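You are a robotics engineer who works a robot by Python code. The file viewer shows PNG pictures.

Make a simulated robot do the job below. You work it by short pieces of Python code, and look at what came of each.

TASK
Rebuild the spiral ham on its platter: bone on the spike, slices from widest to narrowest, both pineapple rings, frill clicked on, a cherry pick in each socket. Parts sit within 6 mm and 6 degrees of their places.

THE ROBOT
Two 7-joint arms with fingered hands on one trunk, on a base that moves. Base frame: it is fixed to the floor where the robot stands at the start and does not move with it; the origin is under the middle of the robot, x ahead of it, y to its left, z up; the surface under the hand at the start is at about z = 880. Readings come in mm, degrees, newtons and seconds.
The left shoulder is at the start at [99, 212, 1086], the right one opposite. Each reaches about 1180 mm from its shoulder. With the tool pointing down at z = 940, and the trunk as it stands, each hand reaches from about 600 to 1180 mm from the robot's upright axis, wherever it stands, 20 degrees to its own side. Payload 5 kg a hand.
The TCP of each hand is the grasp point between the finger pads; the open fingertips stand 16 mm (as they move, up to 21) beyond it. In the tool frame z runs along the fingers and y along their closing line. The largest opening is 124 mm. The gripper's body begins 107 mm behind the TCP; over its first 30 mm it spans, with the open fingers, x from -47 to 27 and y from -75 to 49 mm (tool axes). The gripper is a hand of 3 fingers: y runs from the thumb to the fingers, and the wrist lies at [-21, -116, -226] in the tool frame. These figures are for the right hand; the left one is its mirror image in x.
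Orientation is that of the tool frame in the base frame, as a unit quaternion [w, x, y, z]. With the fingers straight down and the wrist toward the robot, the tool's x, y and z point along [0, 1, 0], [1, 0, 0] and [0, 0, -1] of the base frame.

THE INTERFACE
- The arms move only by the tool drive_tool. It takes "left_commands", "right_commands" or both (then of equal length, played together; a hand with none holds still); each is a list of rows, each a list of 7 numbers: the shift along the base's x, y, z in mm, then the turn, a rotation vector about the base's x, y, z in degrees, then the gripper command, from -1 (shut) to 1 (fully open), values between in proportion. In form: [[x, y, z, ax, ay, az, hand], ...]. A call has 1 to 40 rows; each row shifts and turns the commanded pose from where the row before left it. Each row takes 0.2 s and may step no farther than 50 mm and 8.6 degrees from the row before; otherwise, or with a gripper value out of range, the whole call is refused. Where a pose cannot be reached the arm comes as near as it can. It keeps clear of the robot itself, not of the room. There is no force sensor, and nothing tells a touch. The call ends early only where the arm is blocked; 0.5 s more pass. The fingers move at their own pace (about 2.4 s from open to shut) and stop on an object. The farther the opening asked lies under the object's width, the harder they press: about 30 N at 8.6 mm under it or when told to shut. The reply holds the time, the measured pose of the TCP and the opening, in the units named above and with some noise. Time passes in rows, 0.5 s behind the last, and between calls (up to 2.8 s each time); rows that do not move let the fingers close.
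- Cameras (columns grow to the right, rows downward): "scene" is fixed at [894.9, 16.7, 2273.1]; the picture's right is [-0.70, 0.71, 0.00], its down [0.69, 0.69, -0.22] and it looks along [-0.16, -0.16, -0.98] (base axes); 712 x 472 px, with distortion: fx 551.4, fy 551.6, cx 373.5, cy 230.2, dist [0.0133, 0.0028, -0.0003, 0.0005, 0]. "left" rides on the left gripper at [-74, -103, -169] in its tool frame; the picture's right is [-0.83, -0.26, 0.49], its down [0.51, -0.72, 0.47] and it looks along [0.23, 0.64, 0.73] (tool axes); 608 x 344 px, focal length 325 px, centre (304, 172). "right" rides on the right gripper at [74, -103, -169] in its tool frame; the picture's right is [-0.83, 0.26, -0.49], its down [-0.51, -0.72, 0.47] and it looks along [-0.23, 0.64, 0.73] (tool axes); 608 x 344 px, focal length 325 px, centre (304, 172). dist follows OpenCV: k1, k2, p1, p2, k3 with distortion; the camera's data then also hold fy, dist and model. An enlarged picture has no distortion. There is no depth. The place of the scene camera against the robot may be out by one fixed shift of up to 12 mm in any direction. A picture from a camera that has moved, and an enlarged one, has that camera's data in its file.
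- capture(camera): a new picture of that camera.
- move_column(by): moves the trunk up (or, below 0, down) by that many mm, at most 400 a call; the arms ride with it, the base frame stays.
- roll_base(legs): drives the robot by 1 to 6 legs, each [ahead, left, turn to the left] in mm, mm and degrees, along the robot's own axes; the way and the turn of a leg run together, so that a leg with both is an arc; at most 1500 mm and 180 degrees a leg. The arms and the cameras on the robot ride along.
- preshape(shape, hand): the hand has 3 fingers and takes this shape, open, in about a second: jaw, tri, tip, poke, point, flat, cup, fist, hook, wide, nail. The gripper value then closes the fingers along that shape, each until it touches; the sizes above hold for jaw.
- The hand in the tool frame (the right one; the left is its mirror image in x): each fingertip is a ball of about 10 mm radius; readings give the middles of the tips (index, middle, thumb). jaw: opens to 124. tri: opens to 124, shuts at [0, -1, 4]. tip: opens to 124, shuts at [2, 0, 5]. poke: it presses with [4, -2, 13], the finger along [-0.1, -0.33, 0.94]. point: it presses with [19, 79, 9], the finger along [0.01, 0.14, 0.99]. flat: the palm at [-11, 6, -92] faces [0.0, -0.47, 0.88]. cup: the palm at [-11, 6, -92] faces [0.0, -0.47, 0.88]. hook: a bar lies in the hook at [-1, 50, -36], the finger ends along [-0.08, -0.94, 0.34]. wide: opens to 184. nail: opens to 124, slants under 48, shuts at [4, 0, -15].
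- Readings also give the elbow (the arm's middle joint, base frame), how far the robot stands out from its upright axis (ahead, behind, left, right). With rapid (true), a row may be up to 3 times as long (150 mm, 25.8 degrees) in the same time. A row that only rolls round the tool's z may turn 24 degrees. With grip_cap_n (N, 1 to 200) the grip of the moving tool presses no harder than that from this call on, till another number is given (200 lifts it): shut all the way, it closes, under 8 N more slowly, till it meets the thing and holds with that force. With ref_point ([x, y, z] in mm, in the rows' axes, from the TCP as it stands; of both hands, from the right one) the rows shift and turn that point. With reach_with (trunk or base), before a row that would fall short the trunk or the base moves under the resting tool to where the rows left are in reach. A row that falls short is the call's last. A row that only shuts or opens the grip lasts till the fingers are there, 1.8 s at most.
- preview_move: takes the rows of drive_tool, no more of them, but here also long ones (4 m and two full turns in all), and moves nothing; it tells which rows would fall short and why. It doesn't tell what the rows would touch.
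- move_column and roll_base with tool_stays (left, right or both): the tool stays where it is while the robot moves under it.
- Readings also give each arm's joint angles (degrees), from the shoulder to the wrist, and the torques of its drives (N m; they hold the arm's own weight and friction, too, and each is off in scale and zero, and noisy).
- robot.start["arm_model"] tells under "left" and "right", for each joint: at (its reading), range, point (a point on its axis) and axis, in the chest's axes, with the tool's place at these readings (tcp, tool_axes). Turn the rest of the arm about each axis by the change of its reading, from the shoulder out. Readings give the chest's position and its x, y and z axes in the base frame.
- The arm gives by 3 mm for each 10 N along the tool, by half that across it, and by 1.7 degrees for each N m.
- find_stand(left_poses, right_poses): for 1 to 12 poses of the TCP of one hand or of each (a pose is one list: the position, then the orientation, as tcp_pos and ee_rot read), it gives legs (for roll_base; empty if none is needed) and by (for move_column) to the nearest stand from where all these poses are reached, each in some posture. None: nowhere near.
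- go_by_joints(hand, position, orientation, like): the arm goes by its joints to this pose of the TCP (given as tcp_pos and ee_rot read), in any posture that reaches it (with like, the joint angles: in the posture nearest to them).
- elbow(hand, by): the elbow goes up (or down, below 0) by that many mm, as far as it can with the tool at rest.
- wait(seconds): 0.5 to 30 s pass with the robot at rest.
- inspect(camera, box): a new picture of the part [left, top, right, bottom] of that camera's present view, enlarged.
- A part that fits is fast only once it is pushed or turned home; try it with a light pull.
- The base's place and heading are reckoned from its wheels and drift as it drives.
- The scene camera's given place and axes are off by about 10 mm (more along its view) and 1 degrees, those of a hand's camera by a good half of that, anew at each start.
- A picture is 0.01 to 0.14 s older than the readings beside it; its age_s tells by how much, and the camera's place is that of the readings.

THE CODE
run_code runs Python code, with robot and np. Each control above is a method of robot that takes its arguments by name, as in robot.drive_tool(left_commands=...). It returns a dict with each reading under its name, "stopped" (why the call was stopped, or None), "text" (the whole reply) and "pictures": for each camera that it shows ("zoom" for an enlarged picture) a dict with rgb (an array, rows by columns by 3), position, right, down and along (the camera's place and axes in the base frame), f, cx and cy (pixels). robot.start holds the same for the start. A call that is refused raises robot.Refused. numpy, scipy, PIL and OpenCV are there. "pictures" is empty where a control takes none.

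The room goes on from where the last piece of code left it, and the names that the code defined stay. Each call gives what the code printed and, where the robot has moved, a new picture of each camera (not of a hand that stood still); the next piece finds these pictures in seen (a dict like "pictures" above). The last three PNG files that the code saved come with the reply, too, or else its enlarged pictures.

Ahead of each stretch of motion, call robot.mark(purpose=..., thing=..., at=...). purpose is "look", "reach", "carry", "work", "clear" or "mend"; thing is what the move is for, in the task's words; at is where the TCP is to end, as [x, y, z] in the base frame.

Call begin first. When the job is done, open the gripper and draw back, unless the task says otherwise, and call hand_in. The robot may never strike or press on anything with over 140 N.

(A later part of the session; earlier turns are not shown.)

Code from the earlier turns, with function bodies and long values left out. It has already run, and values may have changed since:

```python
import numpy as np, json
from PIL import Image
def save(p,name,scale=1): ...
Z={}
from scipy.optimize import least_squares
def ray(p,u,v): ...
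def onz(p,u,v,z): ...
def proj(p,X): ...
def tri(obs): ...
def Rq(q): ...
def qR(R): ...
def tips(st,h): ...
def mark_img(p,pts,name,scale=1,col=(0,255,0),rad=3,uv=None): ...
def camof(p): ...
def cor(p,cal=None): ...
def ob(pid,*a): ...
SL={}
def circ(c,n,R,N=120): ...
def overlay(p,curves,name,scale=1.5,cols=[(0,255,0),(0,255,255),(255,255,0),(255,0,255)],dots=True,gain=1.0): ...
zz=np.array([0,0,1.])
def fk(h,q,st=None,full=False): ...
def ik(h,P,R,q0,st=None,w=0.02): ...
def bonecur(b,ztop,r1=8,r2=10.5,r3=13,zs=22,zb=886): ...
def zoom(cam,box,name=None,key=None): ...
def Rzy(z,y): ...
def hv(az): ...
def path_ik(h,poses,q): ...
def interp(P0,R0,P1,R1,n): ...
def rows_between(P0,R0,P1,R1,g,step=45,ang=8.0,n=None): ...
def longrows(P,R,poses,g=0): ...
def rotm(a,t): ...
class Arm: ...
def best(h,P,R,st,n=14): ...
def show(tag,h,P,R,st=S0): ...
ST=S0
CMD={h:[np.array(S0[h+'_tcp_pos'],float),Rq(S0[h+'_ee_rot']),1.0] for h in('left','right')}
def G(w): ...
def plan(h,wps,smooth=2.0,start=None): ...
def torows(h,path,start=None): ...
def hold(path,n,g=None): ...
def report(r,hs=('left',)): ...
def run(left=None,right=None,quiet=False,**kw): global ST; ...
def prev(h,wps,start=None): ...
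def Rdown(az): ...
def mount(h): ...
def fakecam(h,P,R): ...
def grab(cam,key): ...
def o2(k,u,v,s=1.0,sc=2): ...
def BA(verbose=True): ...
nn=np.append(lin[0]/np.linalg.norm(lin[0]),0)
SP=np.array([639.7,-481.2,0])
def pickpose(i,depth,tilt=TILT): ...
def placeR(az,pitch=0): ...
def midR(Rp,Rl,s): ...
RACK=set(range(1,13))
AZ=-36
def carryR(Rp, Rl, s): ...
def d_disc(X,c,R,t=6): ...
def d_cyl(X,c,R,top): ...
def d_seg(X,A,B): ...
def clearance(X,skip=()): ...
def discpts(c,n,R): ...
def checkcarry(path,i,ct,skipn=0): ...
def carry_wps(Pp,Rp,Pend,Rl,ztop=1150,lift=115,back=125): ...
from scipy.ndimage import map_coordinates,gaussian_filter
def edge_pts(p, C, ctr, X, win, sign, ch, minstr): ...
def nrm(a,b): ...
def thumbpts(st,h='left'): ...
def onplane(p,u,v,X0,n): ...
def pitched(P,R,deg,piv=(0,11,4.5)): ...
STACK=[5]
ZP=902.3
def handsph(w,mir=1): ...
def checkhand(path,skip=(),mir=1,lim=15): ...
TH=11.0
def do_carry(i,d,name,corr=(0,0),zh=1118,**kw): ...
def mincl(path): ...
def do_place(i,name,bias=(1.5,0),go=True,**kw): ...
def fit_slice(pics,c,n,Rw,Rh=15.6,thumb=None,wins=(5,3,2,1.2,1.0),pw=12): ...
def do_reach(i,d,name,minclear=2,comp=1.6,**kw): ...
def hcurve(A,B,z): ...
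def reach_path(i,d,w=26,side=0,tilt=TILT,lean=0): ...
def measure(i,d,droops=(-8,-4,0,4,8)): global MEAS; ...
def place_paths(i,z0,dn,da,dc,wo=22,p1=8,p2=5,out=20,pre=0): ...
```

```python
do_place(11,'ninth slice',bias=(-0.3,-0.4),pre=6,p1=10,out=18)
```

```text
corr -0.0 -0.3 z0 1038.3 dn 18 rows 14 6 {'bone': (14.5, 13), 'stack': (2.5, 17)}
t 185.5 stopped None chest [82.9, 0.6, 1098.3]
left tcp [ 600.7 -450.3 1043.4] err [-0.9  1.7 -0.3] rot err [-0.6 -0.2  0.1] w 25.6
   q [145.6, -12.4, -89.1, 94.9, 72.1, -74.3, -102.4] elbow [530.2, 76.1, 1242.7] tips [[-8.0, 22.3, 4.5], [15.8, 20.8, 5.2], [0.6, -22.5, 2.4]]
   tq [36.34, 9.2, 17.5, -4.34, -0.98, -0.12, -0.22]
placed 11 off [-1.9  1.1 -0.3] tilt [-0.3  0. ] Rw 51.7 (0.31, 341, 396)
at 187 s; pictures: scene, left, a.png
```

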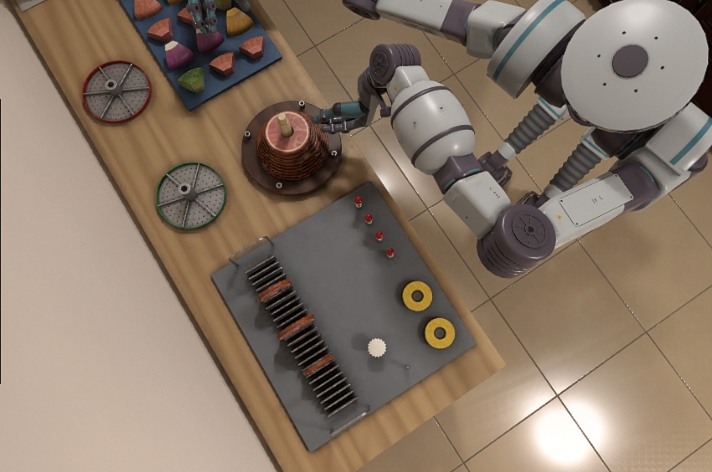

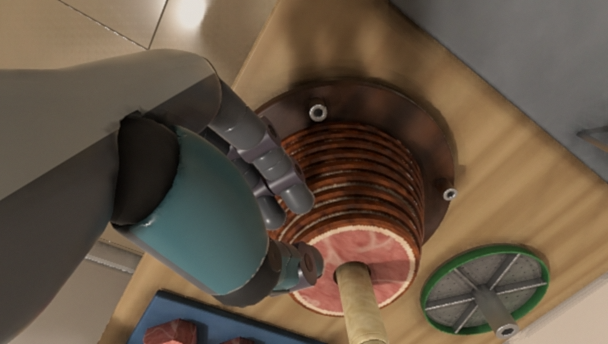

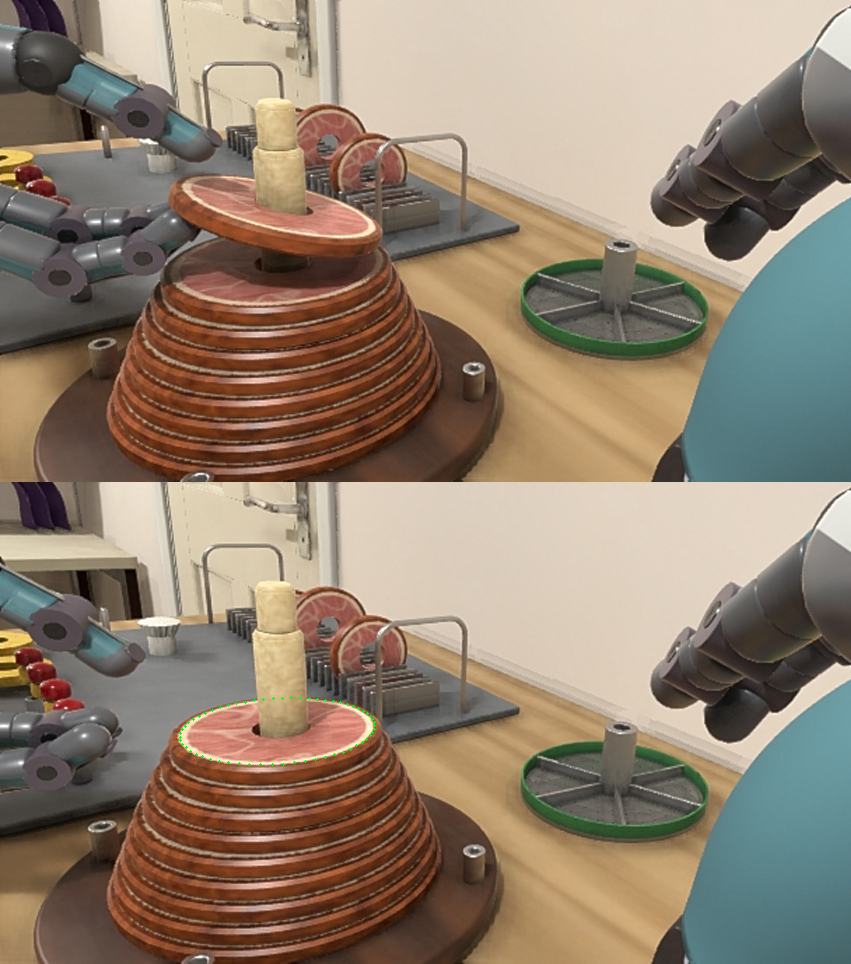

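```python
do_reach(6,5.5,'tenth slice',w=26,comp=.6,lean=8,tilt=20)
assert 1.5<ST['left_gripper_width']<10
do_carry(6,5.5,'tenth slice',corr=(2.5,1.5),zh=1110,lift=85,back=80,ztop=1124)
measure(6,5.5,droops=(-7,-3,1))
```

```text
rows 23 clear {'sl6': (5.9, 22)}
every row is in reach
t 193.5 stopped None chest [83.1, 0.6, 1098.1]
left tcp [ 934.7 -128.7  981.4] err [-2.3  1.1 -0.5] rot err [0.4 0.3 0. ] w 7.0
   q [123.9, 12.9, -70.5, 57.0, 109.2, -67.5, -69.3] elbow [574.1, 284.8, 1083.5] tips [[-6.7, 9.8, 4.7], [15.2, 10.8, 4.0], [-0.6, -14.7, 3.2]]
   tq [53.55, 0.12, 15.94, 4.92, 1.6, 0.89, 0.13]
rows 30 {'bone': (16, 29)} {} every row is in reach
t 199.9 stopped None chest [82.9, -0.9, 1098.3]
left tcp [ 604.4 -453.7 1109.4] err [-0.7  0.5 -0.6] rot err [ 0.  -0.1  0.1] w 3.6
   q [150.5, -10.8, -90.2, 100.0, 59.0, -71.6, -93.2] elbow [523.5, 90.0, 1278.4] tips [[-3.1, 9.5, 4.0], [16.1, 9.3, 3.3], [1.2, -14.8, 2.9]]
   tq [33.71, 11.96, 18.36, -4.21, -1.24, -0.08, -0.4]
scene+left [ 636.9 -484.7 1117.4] Rw 46.2 (exp 46.1) Rh 15.8 (0.21, 303, 327) droop -1.7 roll 5.3 in tool [ 6.  -7.9 44.5] off along -0.1 across -5.0
scene+right [ 637.  -484.4 1118.1] Rw 46.1 (exp 46.1) Rh 15.7 (0.19, 319, 321) droop -1.2 roll 5.6 in tool [ 5.7 -8.7 44.4] off along -0.2 across -4.7
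at 200 s; pictures: scene, left, c.png, a.png, b.png
```

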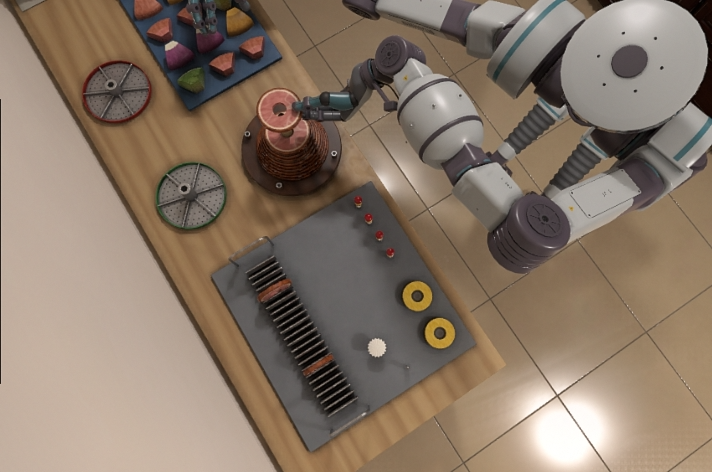

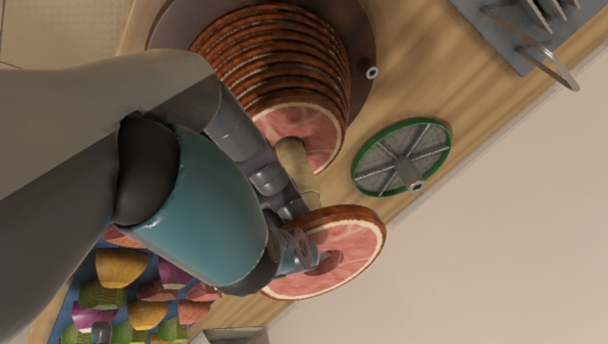

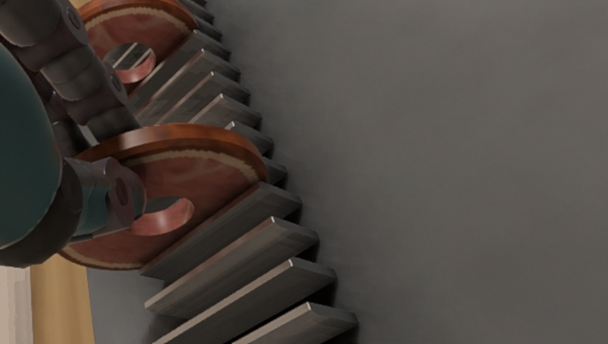

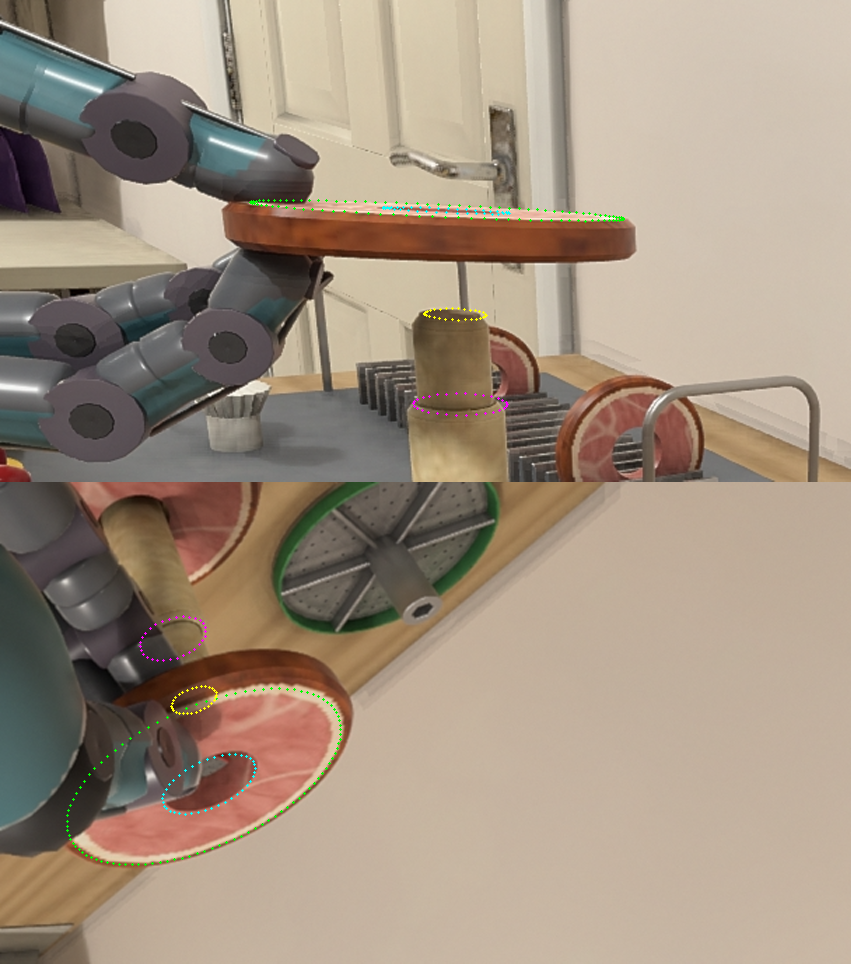

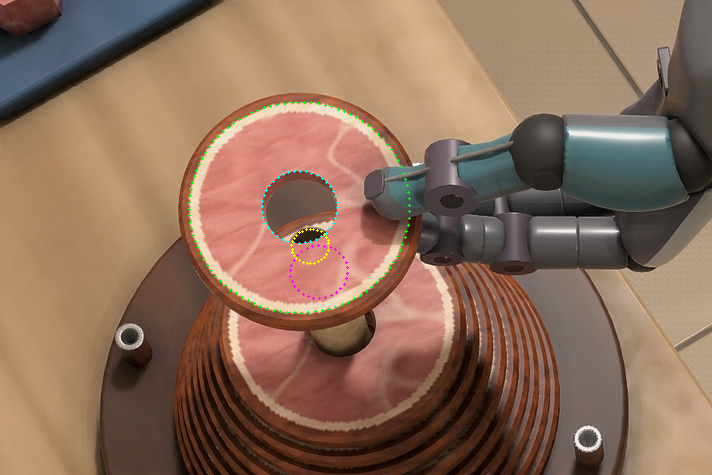

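```python
do_place(6,'tenth slice',bias=(-0.4,-0.4),pre=7,p1=10,out=17)
```

```text
corr -0.2 4.3 z0 1049.3 dn 18 rows 13 6 {'bone': (11.7, 12), 'stack': (4.2, 15)}
t 202.8 stopped None chest [83.2, -0.0, 1098.5]
left tcp [ 607.  -450.5 1055.7] err [ 0.3 -0.5  0.6] rot err [-0.2 -0.6  0. ] w 23.8
   q [147.1, -12.4, -88.9, 93.3, 75.0, -74.2, -104.4] elbow [526.5, 74.0, 1255.0] tips [[-7.7, 20.8, 5.4], [14.8, 20.9, 5.9], [0.5, -22.8, 3.2]]
   tq [35.01, 9.87, 17.57, -5.09, -0.95, -0.2, -0.17]
placed 6 off [-1.3  1.  -0.3] tilt [-0.2  0.1] Rw 46.0 (0.33, 321, 400)
at 205 s; pictures: scene, left, a.png
```

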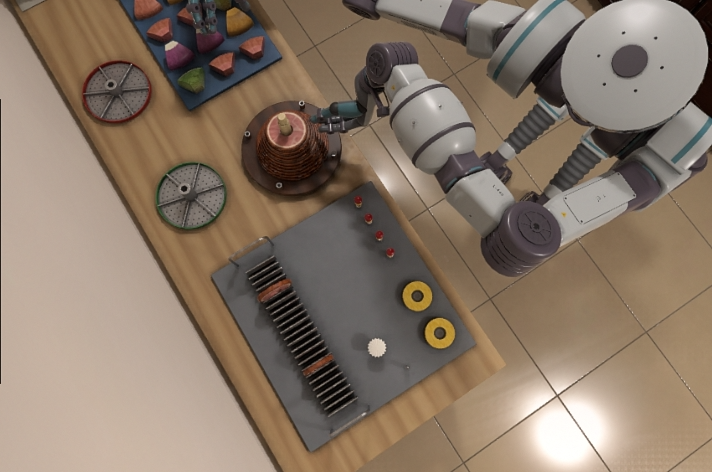

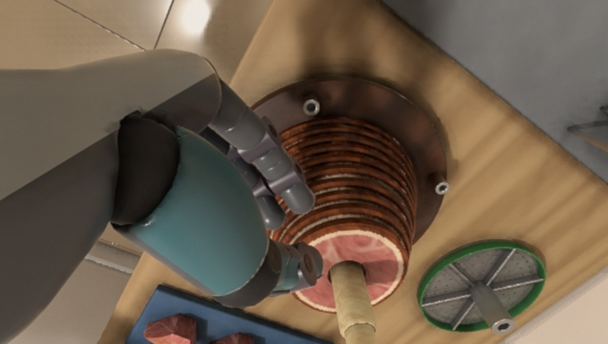

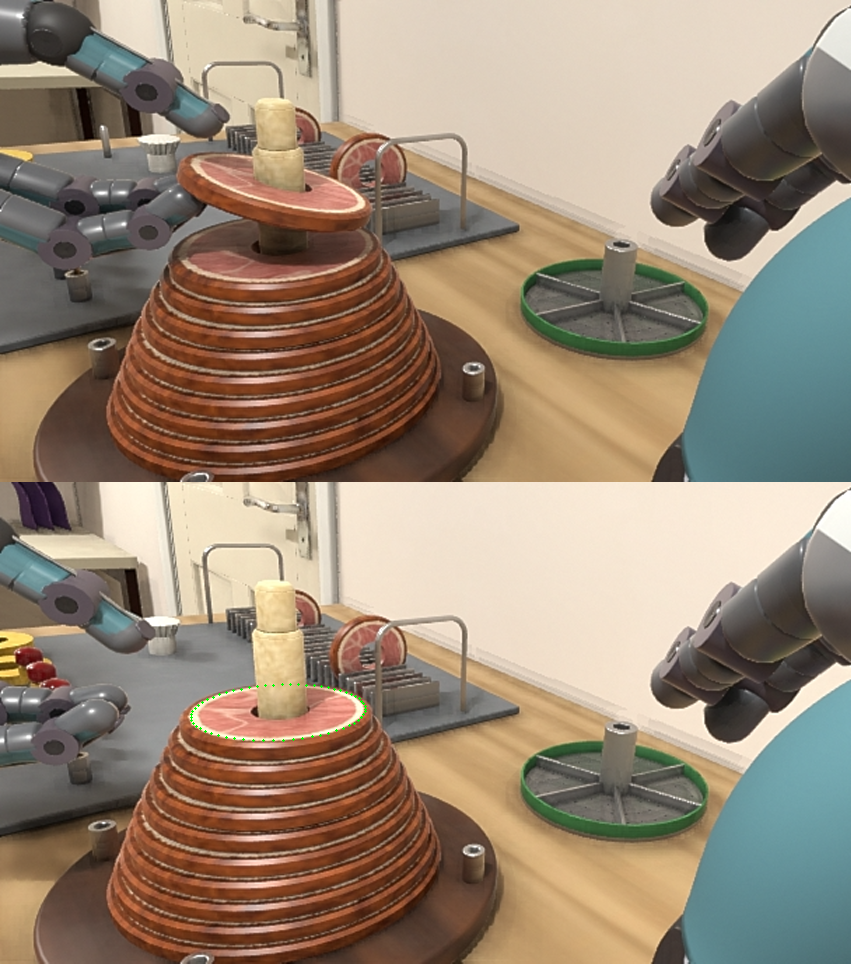

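```python
do_reach(3,5.5,'eleventh slice',w=26,comp=.6,lean=8,tilt=20)
assert 1.5<ST['left_gripper_width']<10
do_carry(3,5.5,'eleventh slice',corr=(2.5,3),zh=1110,lift=80,back=80,ztop=1124)
measure(3,5.5,droops=(-7,-3,1))
```

```text
rows 23 clear {'sl3': (5.9, 22)}
every row is in reach
t 210.9 stopped None chest [81.9, 0.5, 1098.4]
left tcp [ 913.9 -227.9  972.4] err [-0.7  2.3  1.4] rot err [0.4 0.1 0.2] w 7.6
   q [126.2, 5.9, -77.1, 55.0, 111.1, -60.8, -65.5] elbow [576.7, 227.4, 1096.9] tips [[-7.7, 10.2, 4.5], [15.1, 10.9, 3.7], [-0.5, -14.2, 3.2]]
   tq [52.72, 0.47, 16.02, 3.51, 1.64, 0.74, 0.04]
rows 30 {'bone': (16, 29)} {'bone': (12.8, 26)} every row is in reach
t 217.2 stopped None chest [83.0, 0.7, 1096.2]
left tcp [ 611.8 -454.8 1110.8] err [1.2 1.5 0.8] rot err [-0.5 -0.3  0.5] w 5.1
   q [149.6, -10.8, -89.6, 99.2, 58.3, -71.8, -94.1] elbow [524.7, 88.2, 1269.8] tips [[-9.4, 10.0, 5.2], [16.4, 11.7, 5.5], [0.8, -14.2, 3.0]]
   tq [34.45, 10.1, 17.59, -4.54, -1.22, 0.1, -0.12]
scene+left [ 640.3 -480.4 1117.8] Rw 40.5 (exp 40.5) Rh 15.8 (0.21, 258, 269) droop -4.8 roll -4.3 in tool [ 4.3 -6.7 38.1] off along 0.5 across 1.4
scene+right [ 640.6 -479.8 1119.3] Rw 40.6 (exp 40.5) Rh 15.9 (0.21, 284, 314) droop -4.3 roll -5.2 in tool [ 3.7 -8.2 38. ] off along 0.3 across 2.2
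at 217 s; pictures: scene, left, c.png, a.png, b.png
```

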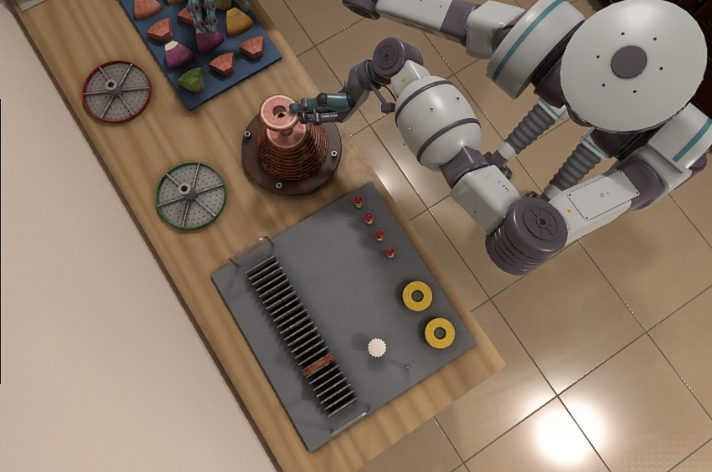

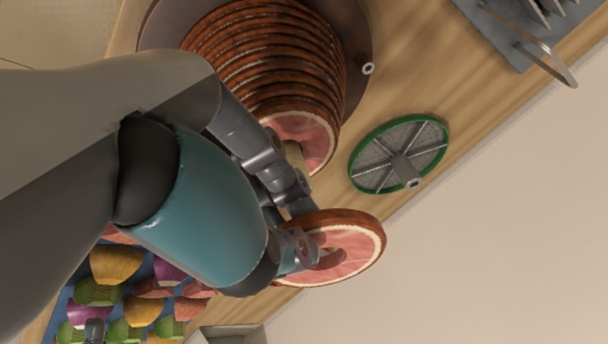

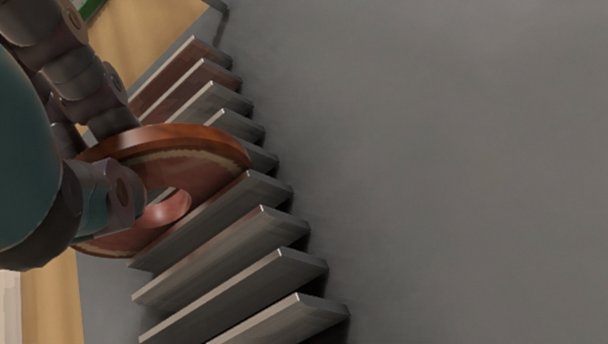

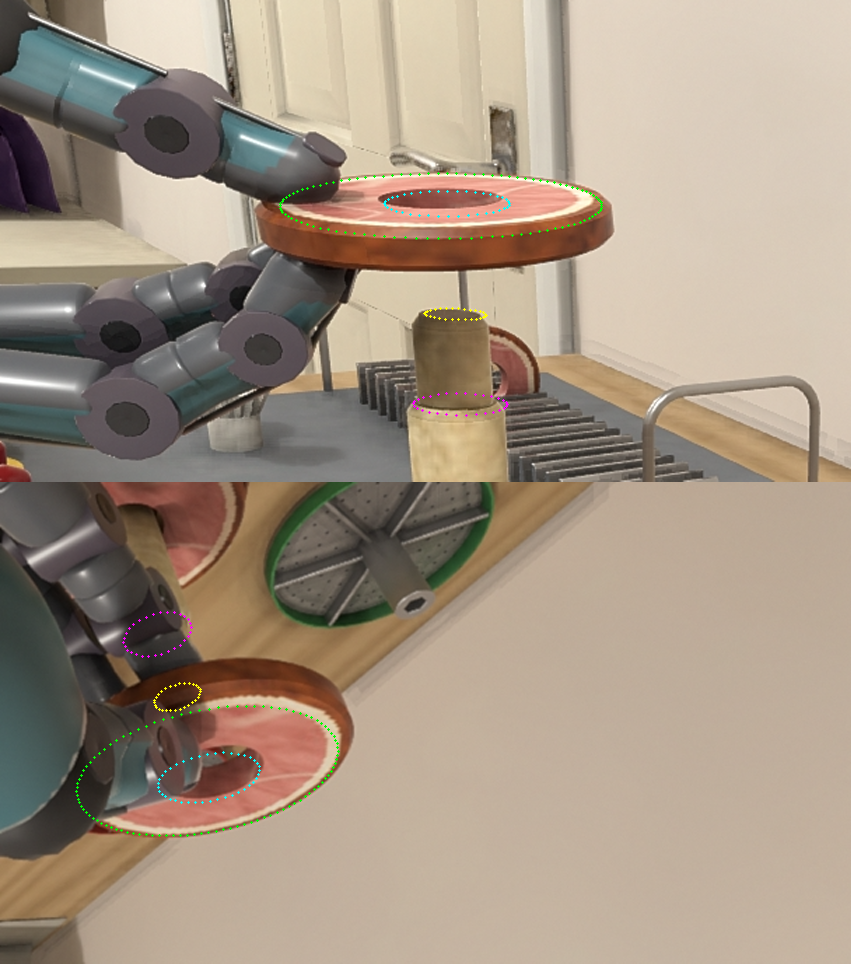

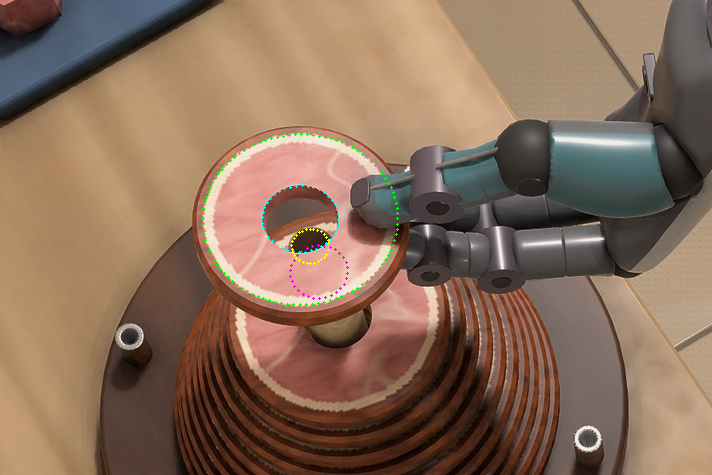

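```python
def place_paths(i,z0,dn,da,dc,wo=17,p1=6,p2=5,out=17,pre=0,rise=5):
    h=hv(AZ);lat=np.cross(zz,h);Pc,Rc,_=CMD['left']
    piv=Rq(ST['left_ee_rot']).T@(MEAS['c']-MEAS['n']*5.5-np.array(ST['left_tcp_pos']))
    Pa=Pc+h*da+lat*dc
    Pl,Rl_=pitched(np.array([Pa[0],Pa[1],z0]),Rc,pre,piv)
    zm=max(z0+8,1075);Pm,Rm=pitched(np.array([Pa[0],Pa[1],zm]),Rc,pre*.6,piv)
    A=plan('left',[(Pa-zz*5,Rc,-1,4),(Pm,Rm,-1,12),(Pl,Rl_,-1,8,2.5)],smooth=1.3)
    for s,w in((.33,9),(.67,(9+wo)/2),(1,wo)):
        P2,R2=pitched(Pl,Rl_,p1*s);P2=P2+(zz*rise-h*3)*s;A.append((P2,R2,G(w)))
    P3,R3=pitched(P2,R2,p2);P3=P3-h*out-zz*dn;P4=P3-h*22
    B=plan('left',[(P3,R3,G(wo),7,3),(P4,R3,G(wo),12)],smooth=1,start=A[-1])
    return A,B
def do_place(i,name,bias=(0,0),go=True,mc=1.5,**kw):
    da=bias[0]-MEAS['along'];dc=bias[1]-MEAS['across']
    z0=ZP+TH*len(STACK)+20
    def wide(path): return [(P,R,G(4) if g==-1 else g+G(65)) for P,R,g in path]
    while True:
        A,B=place_paths(i,z0,0,da,dc,**kw)
        if min([v[0] for a,v in checkhand(wide(A[-6:])).items() if a!='bone']+[99])>=mc or z0>1100:break
        z0+=1
    dn=24
    while dn>0:
        A,B=place_paths(i,z0,dn,da,dc,**kw)
        if min([v[0] for a,v in checkhand(wide(B)).items() if a!='bone']+[99])>=mc:break
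        dn-=2
    A,B=place_paths(i,z0,dn,da,dc,**kw);cc=checkhand(wide(A+B))
    print('corr %.1f %.1f'%(da,dc),'z0',z0,'dn',dn,'rows',len(A),len(B),cc)
    if not go: return
    assert cc.get('bone',(9,))[0]>1 and max(abs(da),abs(dc))<9
    run(left=A)
    Z['rel']=zoom('right',[40,70,220,190])
    robot.mark(purpose='clear',thing=name,at=list(map(float,B[-1][0])))
    run(left=B,quiet=True);STACK.append(i)
    zt=ZP+TH*len(STACK)
    pr=zoom('right',[40,70,220,190],None,'rs');ps=zoom('scene',[230,85,355,205],None,'ss')
    c,n,Rw,Rh,q=fit_slice([ps,pr],SP+zz*zt-hv(AZ)*2,zz,SL[i]['R']-4.2)
    print('placed',i,'off',c-SP-zz*zt,'tilt',np.degrees(n[:2]),'Rw %.1f'%Rw,q)
    a=overlay(Z['rel'],[],None,1.4);b=overlay(pr,[circ(c,n,Rw,60)],None,1.4);Image.fromarray(np.vstack([a,b])).save('a.png')
do_place(3,'eleventh slice',bias=(-0.4,-0.3),pre=11)
```

```text
corr -0.7 -2.5 z0 1045.3 dn 14 rows 12 6 {'bone': (7.4, 11), 'stack': (1.7, 9)}
t 220.1 stopped None chest [82.9, 0.8, 1096.2]
left tcp [ 606.8 -456.3 1057.7] err [-0.4  0.7 -0.2] rot err [-0.4  0.1  0.1] w 21.1
   q [146.2, -12.9, -87.4, 92.1, 74.8, -75.6, -105.3] elbow [528.6, 70.7, 1242.5] tips [[-9.0, 17.3, 3.7], [16.0, 18.6, 4.2], [0.8, -19.6, 3.2]]
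   tq [36.15, 9.49, 17.76, -2.77, -0.69, 0.11, -0.19]
placed 3 off [-1.4  0.3 -0.5] tilt [-0.1  0.1] Rw 40.1 (0.3, 366, 382)
at 222 s; pictures: scene, left, a.png
```

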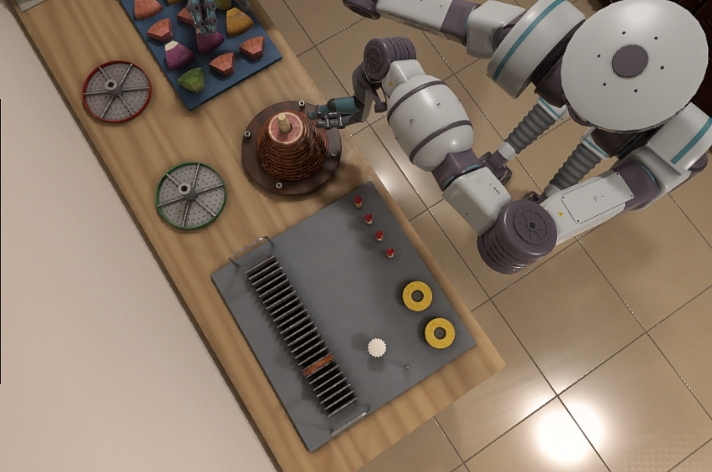

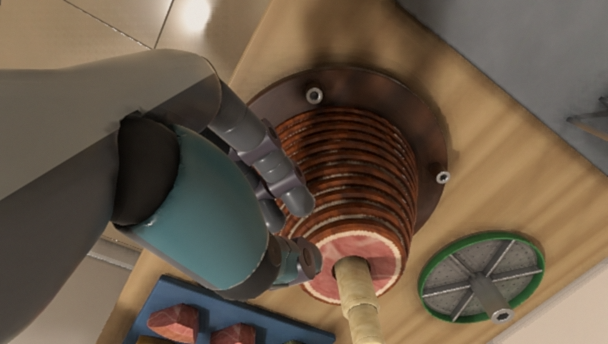

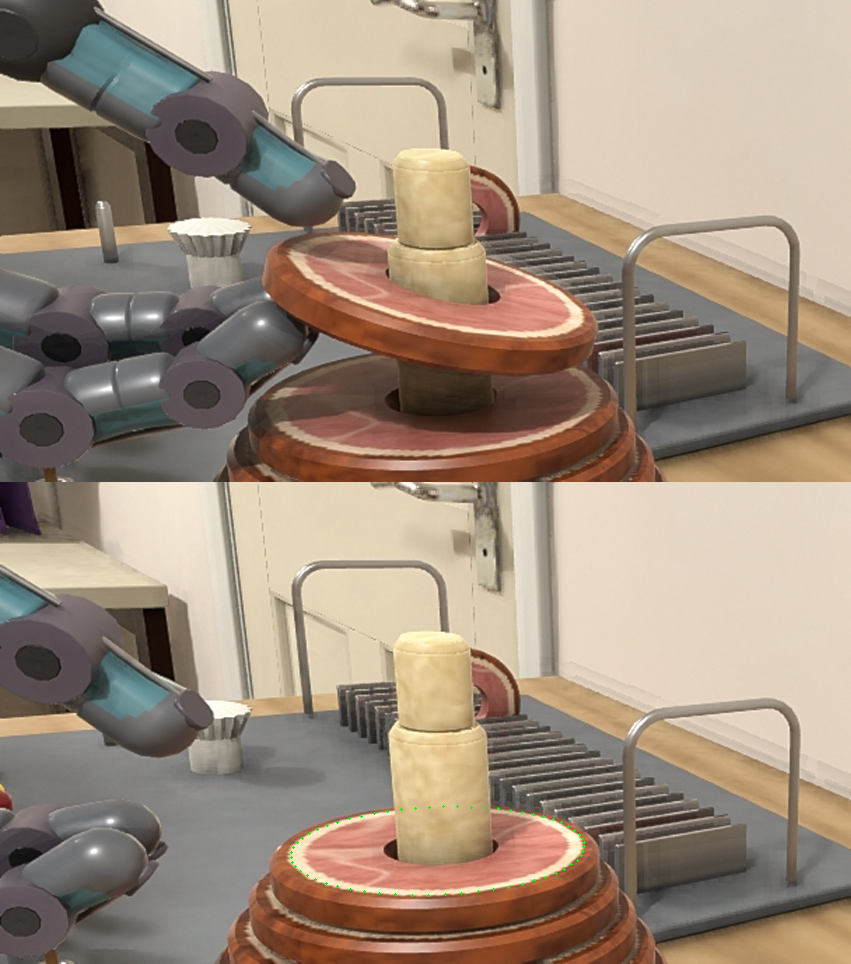

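```python
do_reach(9,5,'narrowest slice',w=26,comp=0,lean=8,tilt=20)
assert 1.5<ST['left_gripper_width']<10
def do_carry(i,d,name,corr=(0,0),zh=1118,**kw):
    Pp,Rp,_=CMD['left'];Rl=placeR(AZ)
    ct=np.array([0,-1,SL[i]['R']-d+1.5]);Pend=SP-Rl@ct+hv(AZ)*corr[0]+np.cross(zz,hv(AZ))*corr[1];Pend[2]=zh
    wps=carry_wps(Pp,Rp,Pend,Rl,**{'ztop':1138,**kw});path=plan('left',wps,smooth=2)
    cc=checkcarry(path,i,ct);ch=checkhand(path[3:],skip=(i,));pv=prev('left',wps);print('rows',len(path),cc,ch,pv)
    assert pv.startswith('every') and min([v[0] for v in cc.values()]+[99])>12 and min([v[0] for v in ch.values()]+[99])>4
    robot.mark(purpose='carry',thing=name+' onto the bone',at=list(map(float,[Pend[0],Pend[1],ZP+TH*len(STACK)+40])))
    r=run(left=path);RACK.discard(i)
do_carry(9,5,'narrowest slice',corr=(2,2),zh=1110,lift=80,back=80,ztop=1126)
measure(9,5,droops=(-7,-3,1))
```

```text
rows 23 clear {'sl9': (5.9, 22)}
every row is in reach
t 228.0 stopped None chest [83.2, 0.4, 1097.1]
left tcp [965.6 -30.8 961.4] err [0.8 0.6 1.8] rot err [0.3 0.1 0.1] w 5.8
   q [123.2, 18.5, -70.9, 53.8, 113.5, -70.6, -77.9] elbow [564.4, 333.8, 1072.8] tips [[-9.6, 12.2, 3.3], [15.0, 12.7, 4.6], [-0.4, -12.3, 3.0]]
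   tq [52.74, 0.95, 13.85, 5.74, 1.65, 0.81, -0.02]
rows 31 {'bone': (16, 30)} {'bone': (8.1, 27)} every row is in reach
t 234.5 stopped None chest [81.8, -0.4, 1099.5]
left tcp [ 613.4 -459.5 1109.5] err [-0.7  0.6 -0.5] rot err [-0.4 -0.   0.1] w 5.4
   q [149.1, -11.2, -89.9, 98.6, 58.2, -71.2, -94.2] elbow [527.1, 85.2, 1267.3] tips [[-8.7, 12.3, 3.8], [15.0, 12.7, 4.6], [0.4, -11.7, 2.4]]
   tq [34.84, 11.49, 18.39, -3.52, -1.2, 0.02, -0.18]
scene+left [ 638.8 -478.3 1116.3] Rw 34.4 (exp 34.4) Rh 15.9 (0.21, 243, 254) droop -3.6 roll -0.8 in tool [ 0.4 -6.6 31.7] off along -2.0 across 1.9
scene+right [ 639.1 -477.9 1117.3] Rw 34.0 (exp 34.4) Rh 15.7 (0.2, 321, 323) droop -4.7 roll 1.1 in tool [-0.1 -7.7 31.6] off along -2.0 across 2.2
at 235 s; pictures: scene, left, c.png, a.png, b.png
```

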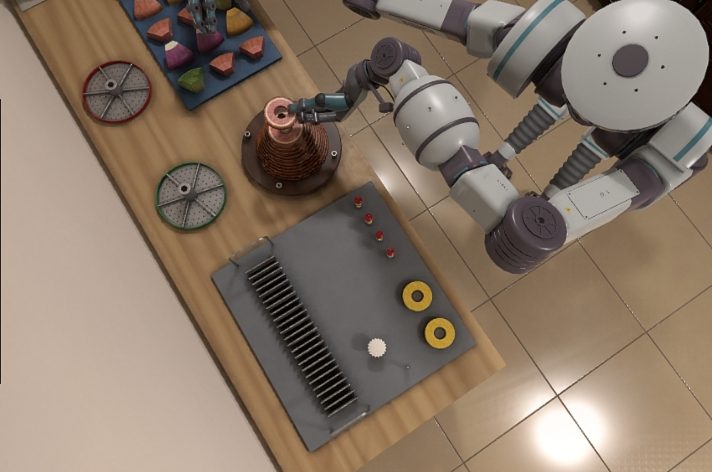

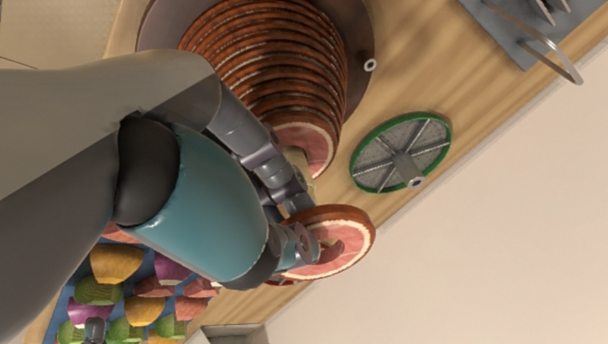

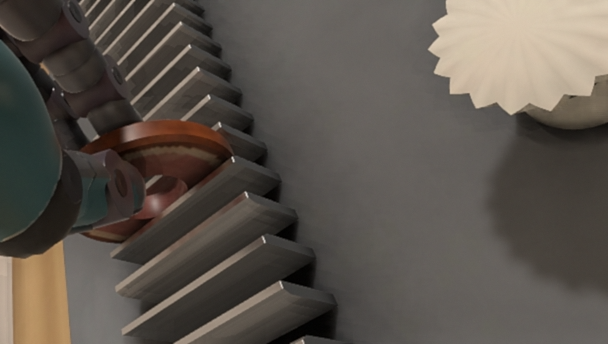

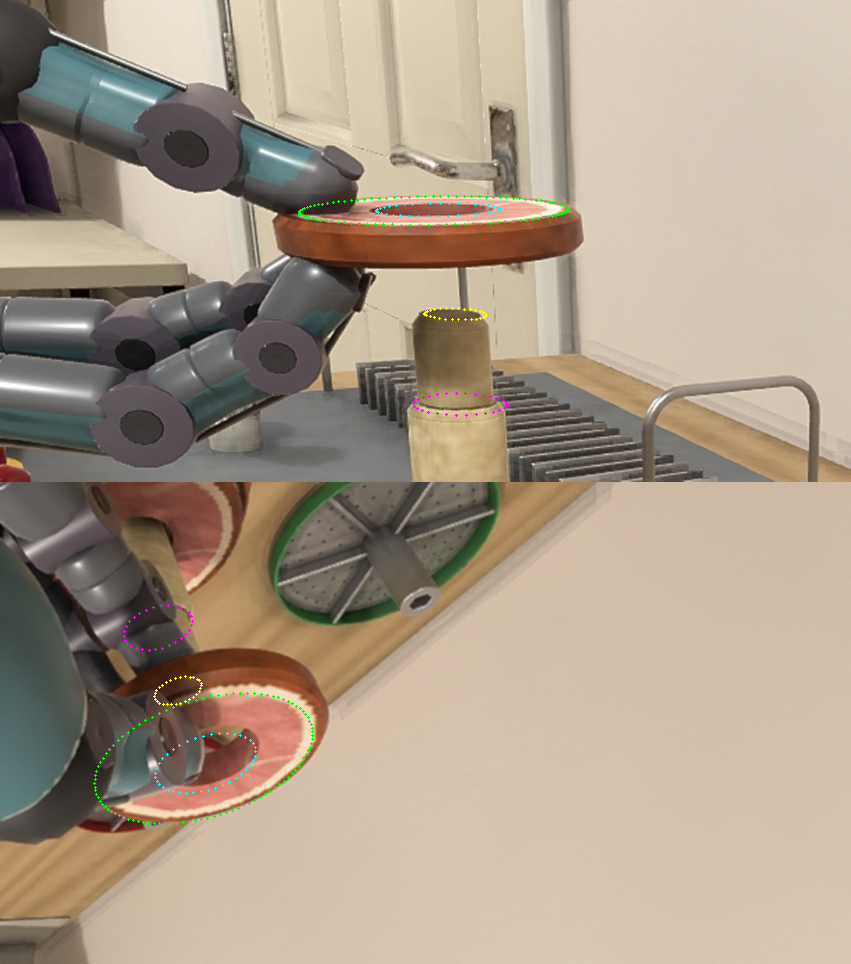

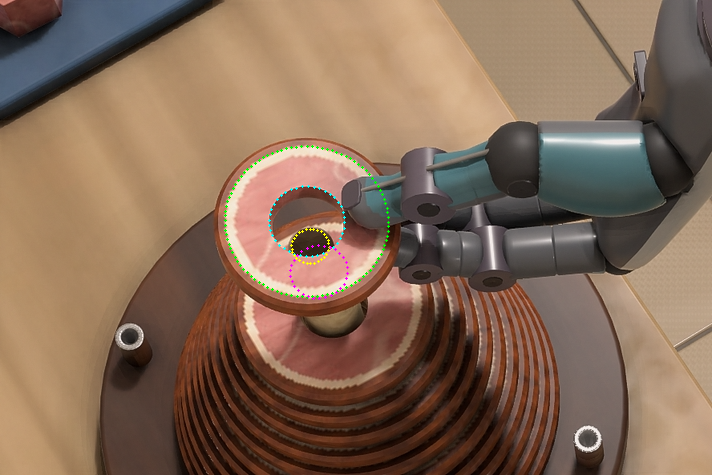

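```python
do_place(9,'narrowest slice',bias=(-0.8,-0.2),pre=11,p1=4,mc=1.2)
```

```text
corr 1.2 -2.4 z0 1058.3 dn 14 rows 10 6 {'bone': (2.1, 9), 'stack': (2.0, 7)}
t 237.0 stopped None chest [81.6, -0.4, 1099.6]
left tcp [ 611.8 -463.  1070.1] err [-0.2 -1.4  0.5] rot err [-0.2 -0.1  0.3] w 20.5
   q [146.7, -13.3, -87.8, 91.6, 73.2, -74.5, -104.9] elbow [526.1, 66.5, 1252.5] tips [[-8.7, 19.0, 4.4], [16.6, 18.9, 4.1], [0.6, -17.6, 3.4]]
   tq [34.59, 10.54, 16.44, -2.76, -0.76, -0.08, -0.17]
placed 9 off [-1.8  0.5 -0.5] tilt [-0.1  0.2] Rw 34.0 (0.29, 336, 381)
at 239 s; pictures: scene, left, a.png
```

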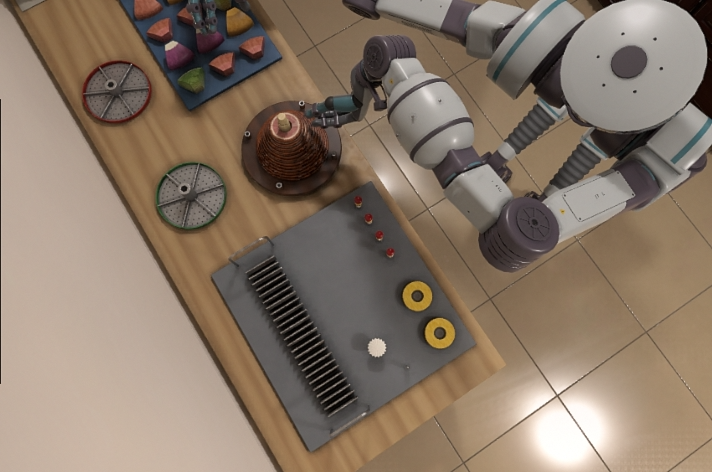

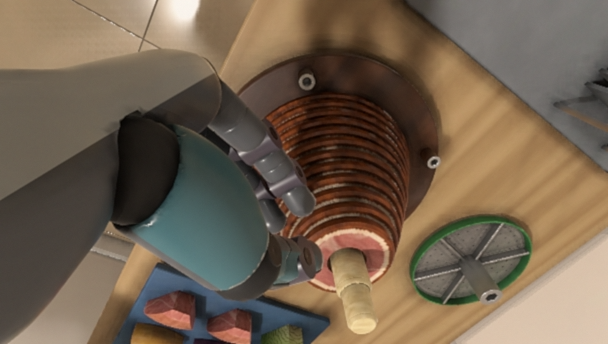

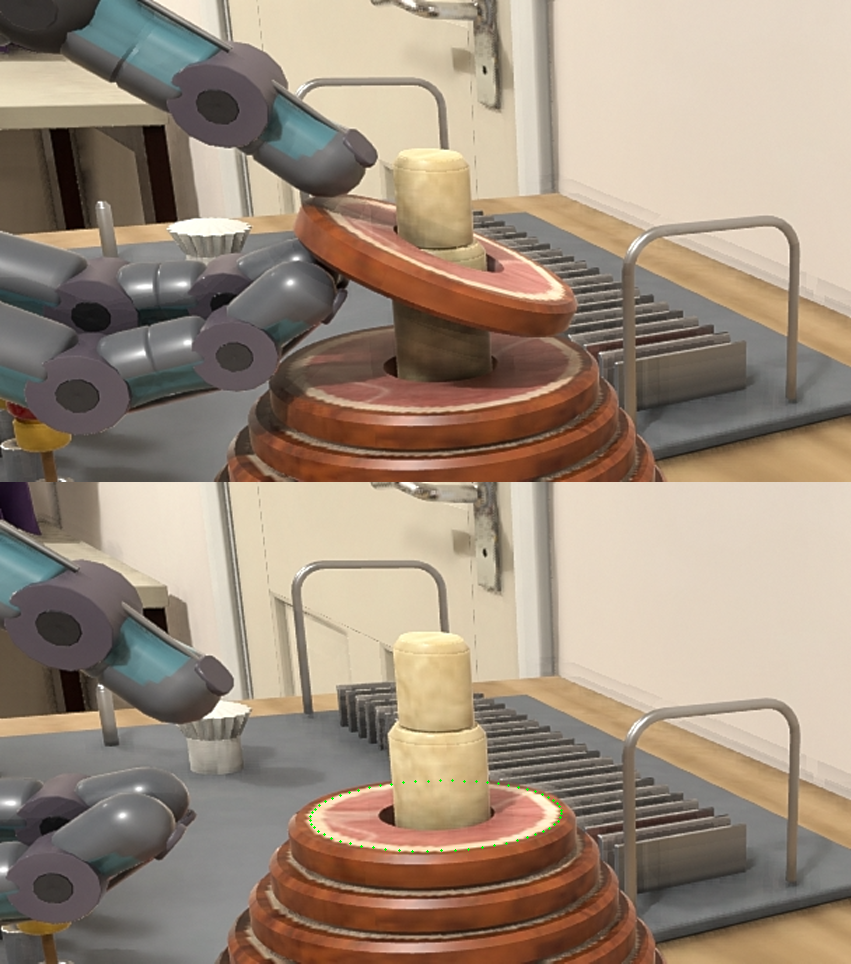

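```python
ps=zoom('scene',[360,275,480,362],None,'sring2')
def ringfit(p,uv,z):
    C=cor(p);im=p['rgb'].astype(float);y=gaussian_filter(im[...,0]+im[...,1]-2*im[...,2],.7)
    ch=gaussian_filter(im[...,1],.7)
    x=np.array([*onz(C,*uv,z)[:2],36.3,15.3])
    for win in(8,4,3):
        D=[]
        for j,sg in((2,-1),(3,1)):
            c=np.array([x[0],x[1],z]);D.append((j,*edge_pts(p,C,c,circ(c,zz,x[j],80),win,sg,ch,10)))
        f=lambda x:np.concatenate([((proj(C,circ([x[0],x[1],z],zz,x[j],80))-E_)*N).sum(1)[ok] for j,E_,N,ok in D])
        x=least_squares(f,x,loss='cauchy').x
    return x
sc0=cor(ps);U=proj(sc0,[[690,20,905],[716.6,121,905]])
for z in(900,910):
    print(z,[ringfit(ps,u,z).round(2).tolist() for u in U])
RG=[ringfit(ps,u,910) for u in U]
cur=[circ([x[0],x[1],z],zz,x[2],60) for z in(910,897) for x in RG]+[circ([x[0],x[1],910],zz,x[3],30) for x in RG]
overlay(Z['r1_c'],cur,'a.png',2);overlay(Z['r3_b'],cur,'b.png',2);overlay(ps,cur[:2],'c.png',1.5)
```

```text
900 [[689.91, 20.33, 36.4, 15.24], [716.95, 121.51, 36.4, 15.24]]
910 [[691.35, 20.33, 36.14, 15.13], [718.19, 120.77, 36.13, 15.13]]
at 239 s; pictures: a.png, b.png, c.png
```

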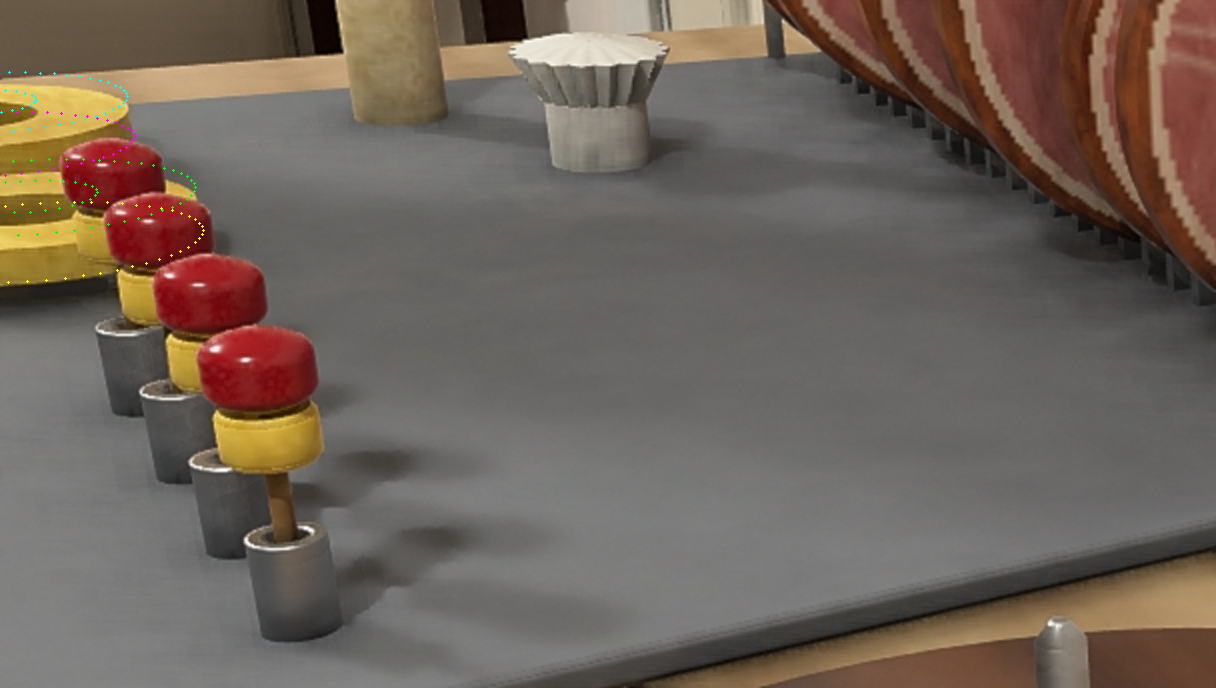

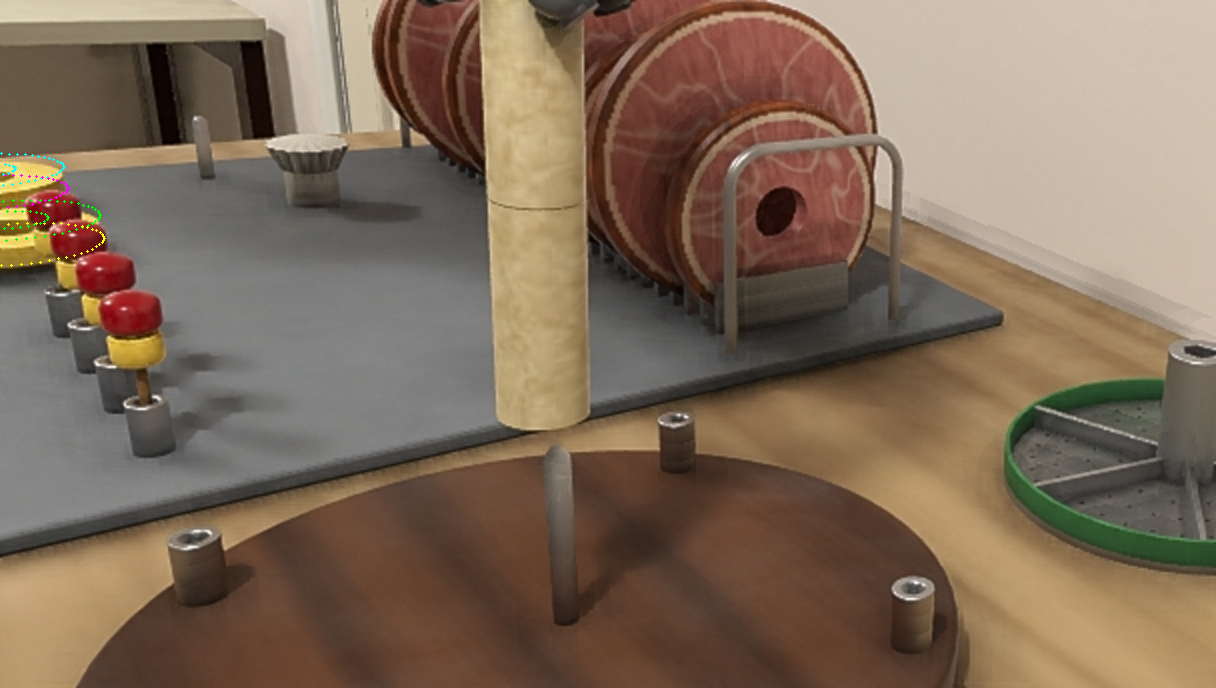

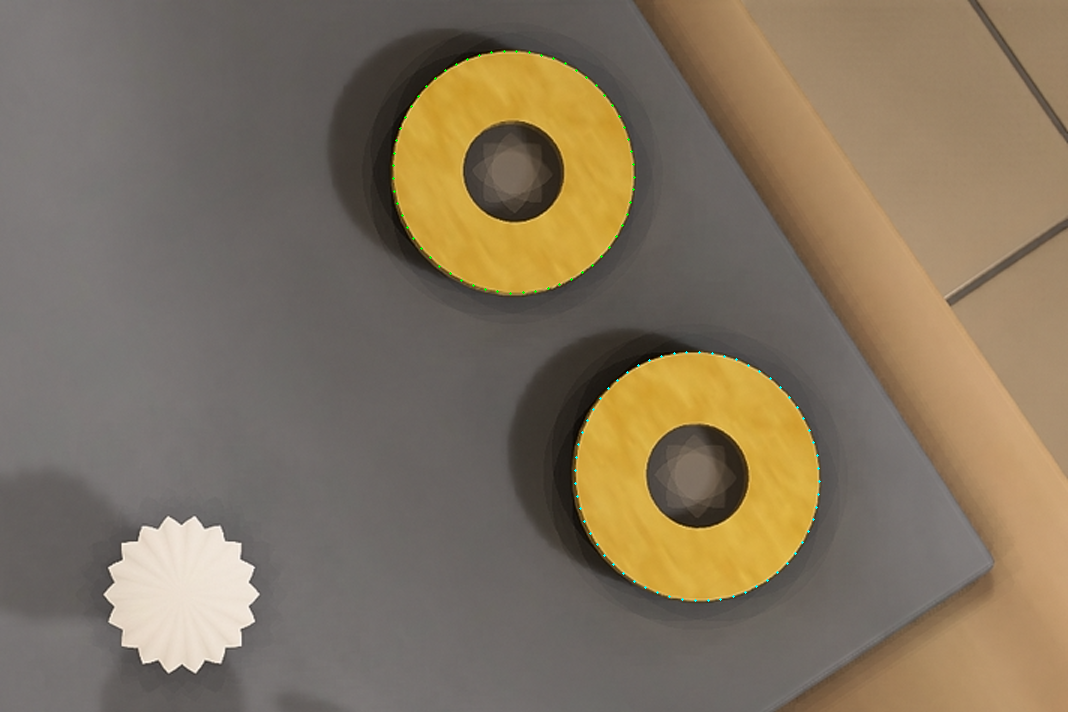

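```python
RG=[ringfit(ps,u,907) for u in U];RG=[np.array([x[0],x[1],907.]) for x in RG];print(RG)
Rr=Rdown(-14)
def ringP(k,z): return np.array([RG[k][0],RG[k][1],z])-Rr@np.array([4,-0.7,0])
P0_,R0_,_=CMD['left']
Pa_=P0_+zz*15-hv(AZ)*15;Pe=ringP(0,955);Pb_=ringP(0,1015)-nn*20
Pm=Pa_+(Pb_-Pa_)*.45;Pm[2]=1075
wps=[(Pa_,R0_,G(40),25),(Pm,midR(R0_,Rr,.5),G(90),44,7.8),(Pb_,Rr,G(90),44,7.8),(Pe,Rr,G(90),22)]
path=plan('left',wps);print(len(path),checkhand(path,lim=30),prev('left',wps+[(ringP(0,908),Rr)]))
robot.mark(purpose='reach',thing='first pineapple ring',at=list(map(float,ringP(0,908))))
r=run(left=path)
pl=zoom('left',[230,130,608,344],None,'lring')
cur=[circ(RG[0],zz,36.2,80),circ(RG[0]-zz*12,zz,36.2,80),circ(RG[0],zz,15.2,40),tips(ST,'left')]
overlay(pl,cur,'a.png',2)
```

```text
[array([690.9,  20.3, 907. ]), array([717.8, 121. , 907. ])]
27 {'stack': (22.9, 0)} left hand would fall short: row 2, 3, 4, 5 (row 2: joint 7 at its end (1 is at the shoulder); short by 47.0 mm and 19.0 degrees; another posture of the arm reaches the last pose; with reach_with the robot looks for a place from which the rows are in reach)
t 241.3 stopped None chest [82.5, 0.9, 1099.6]
left tcp [ 611.2 -284.9 1075.1] err [ -79.4 -301.2  120.1] rot err [-53.1  25.   81.4] w 89.3
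   q [153.7, 9.2, -91.6, 109.6, 88.4, -76.0, -172.4] elbow [523.7, 251.9, 1309.7] tips [[-8.4, 53.5, 5.0], [16.3, 54.3, 4.6], [0.3, -56.0, 4.4]]
   tq [36.33, 6.39, 18.24, -6.03, -0.56, -0.1, -0.04]
at 241 s; pictures: scene, left, a.png
```

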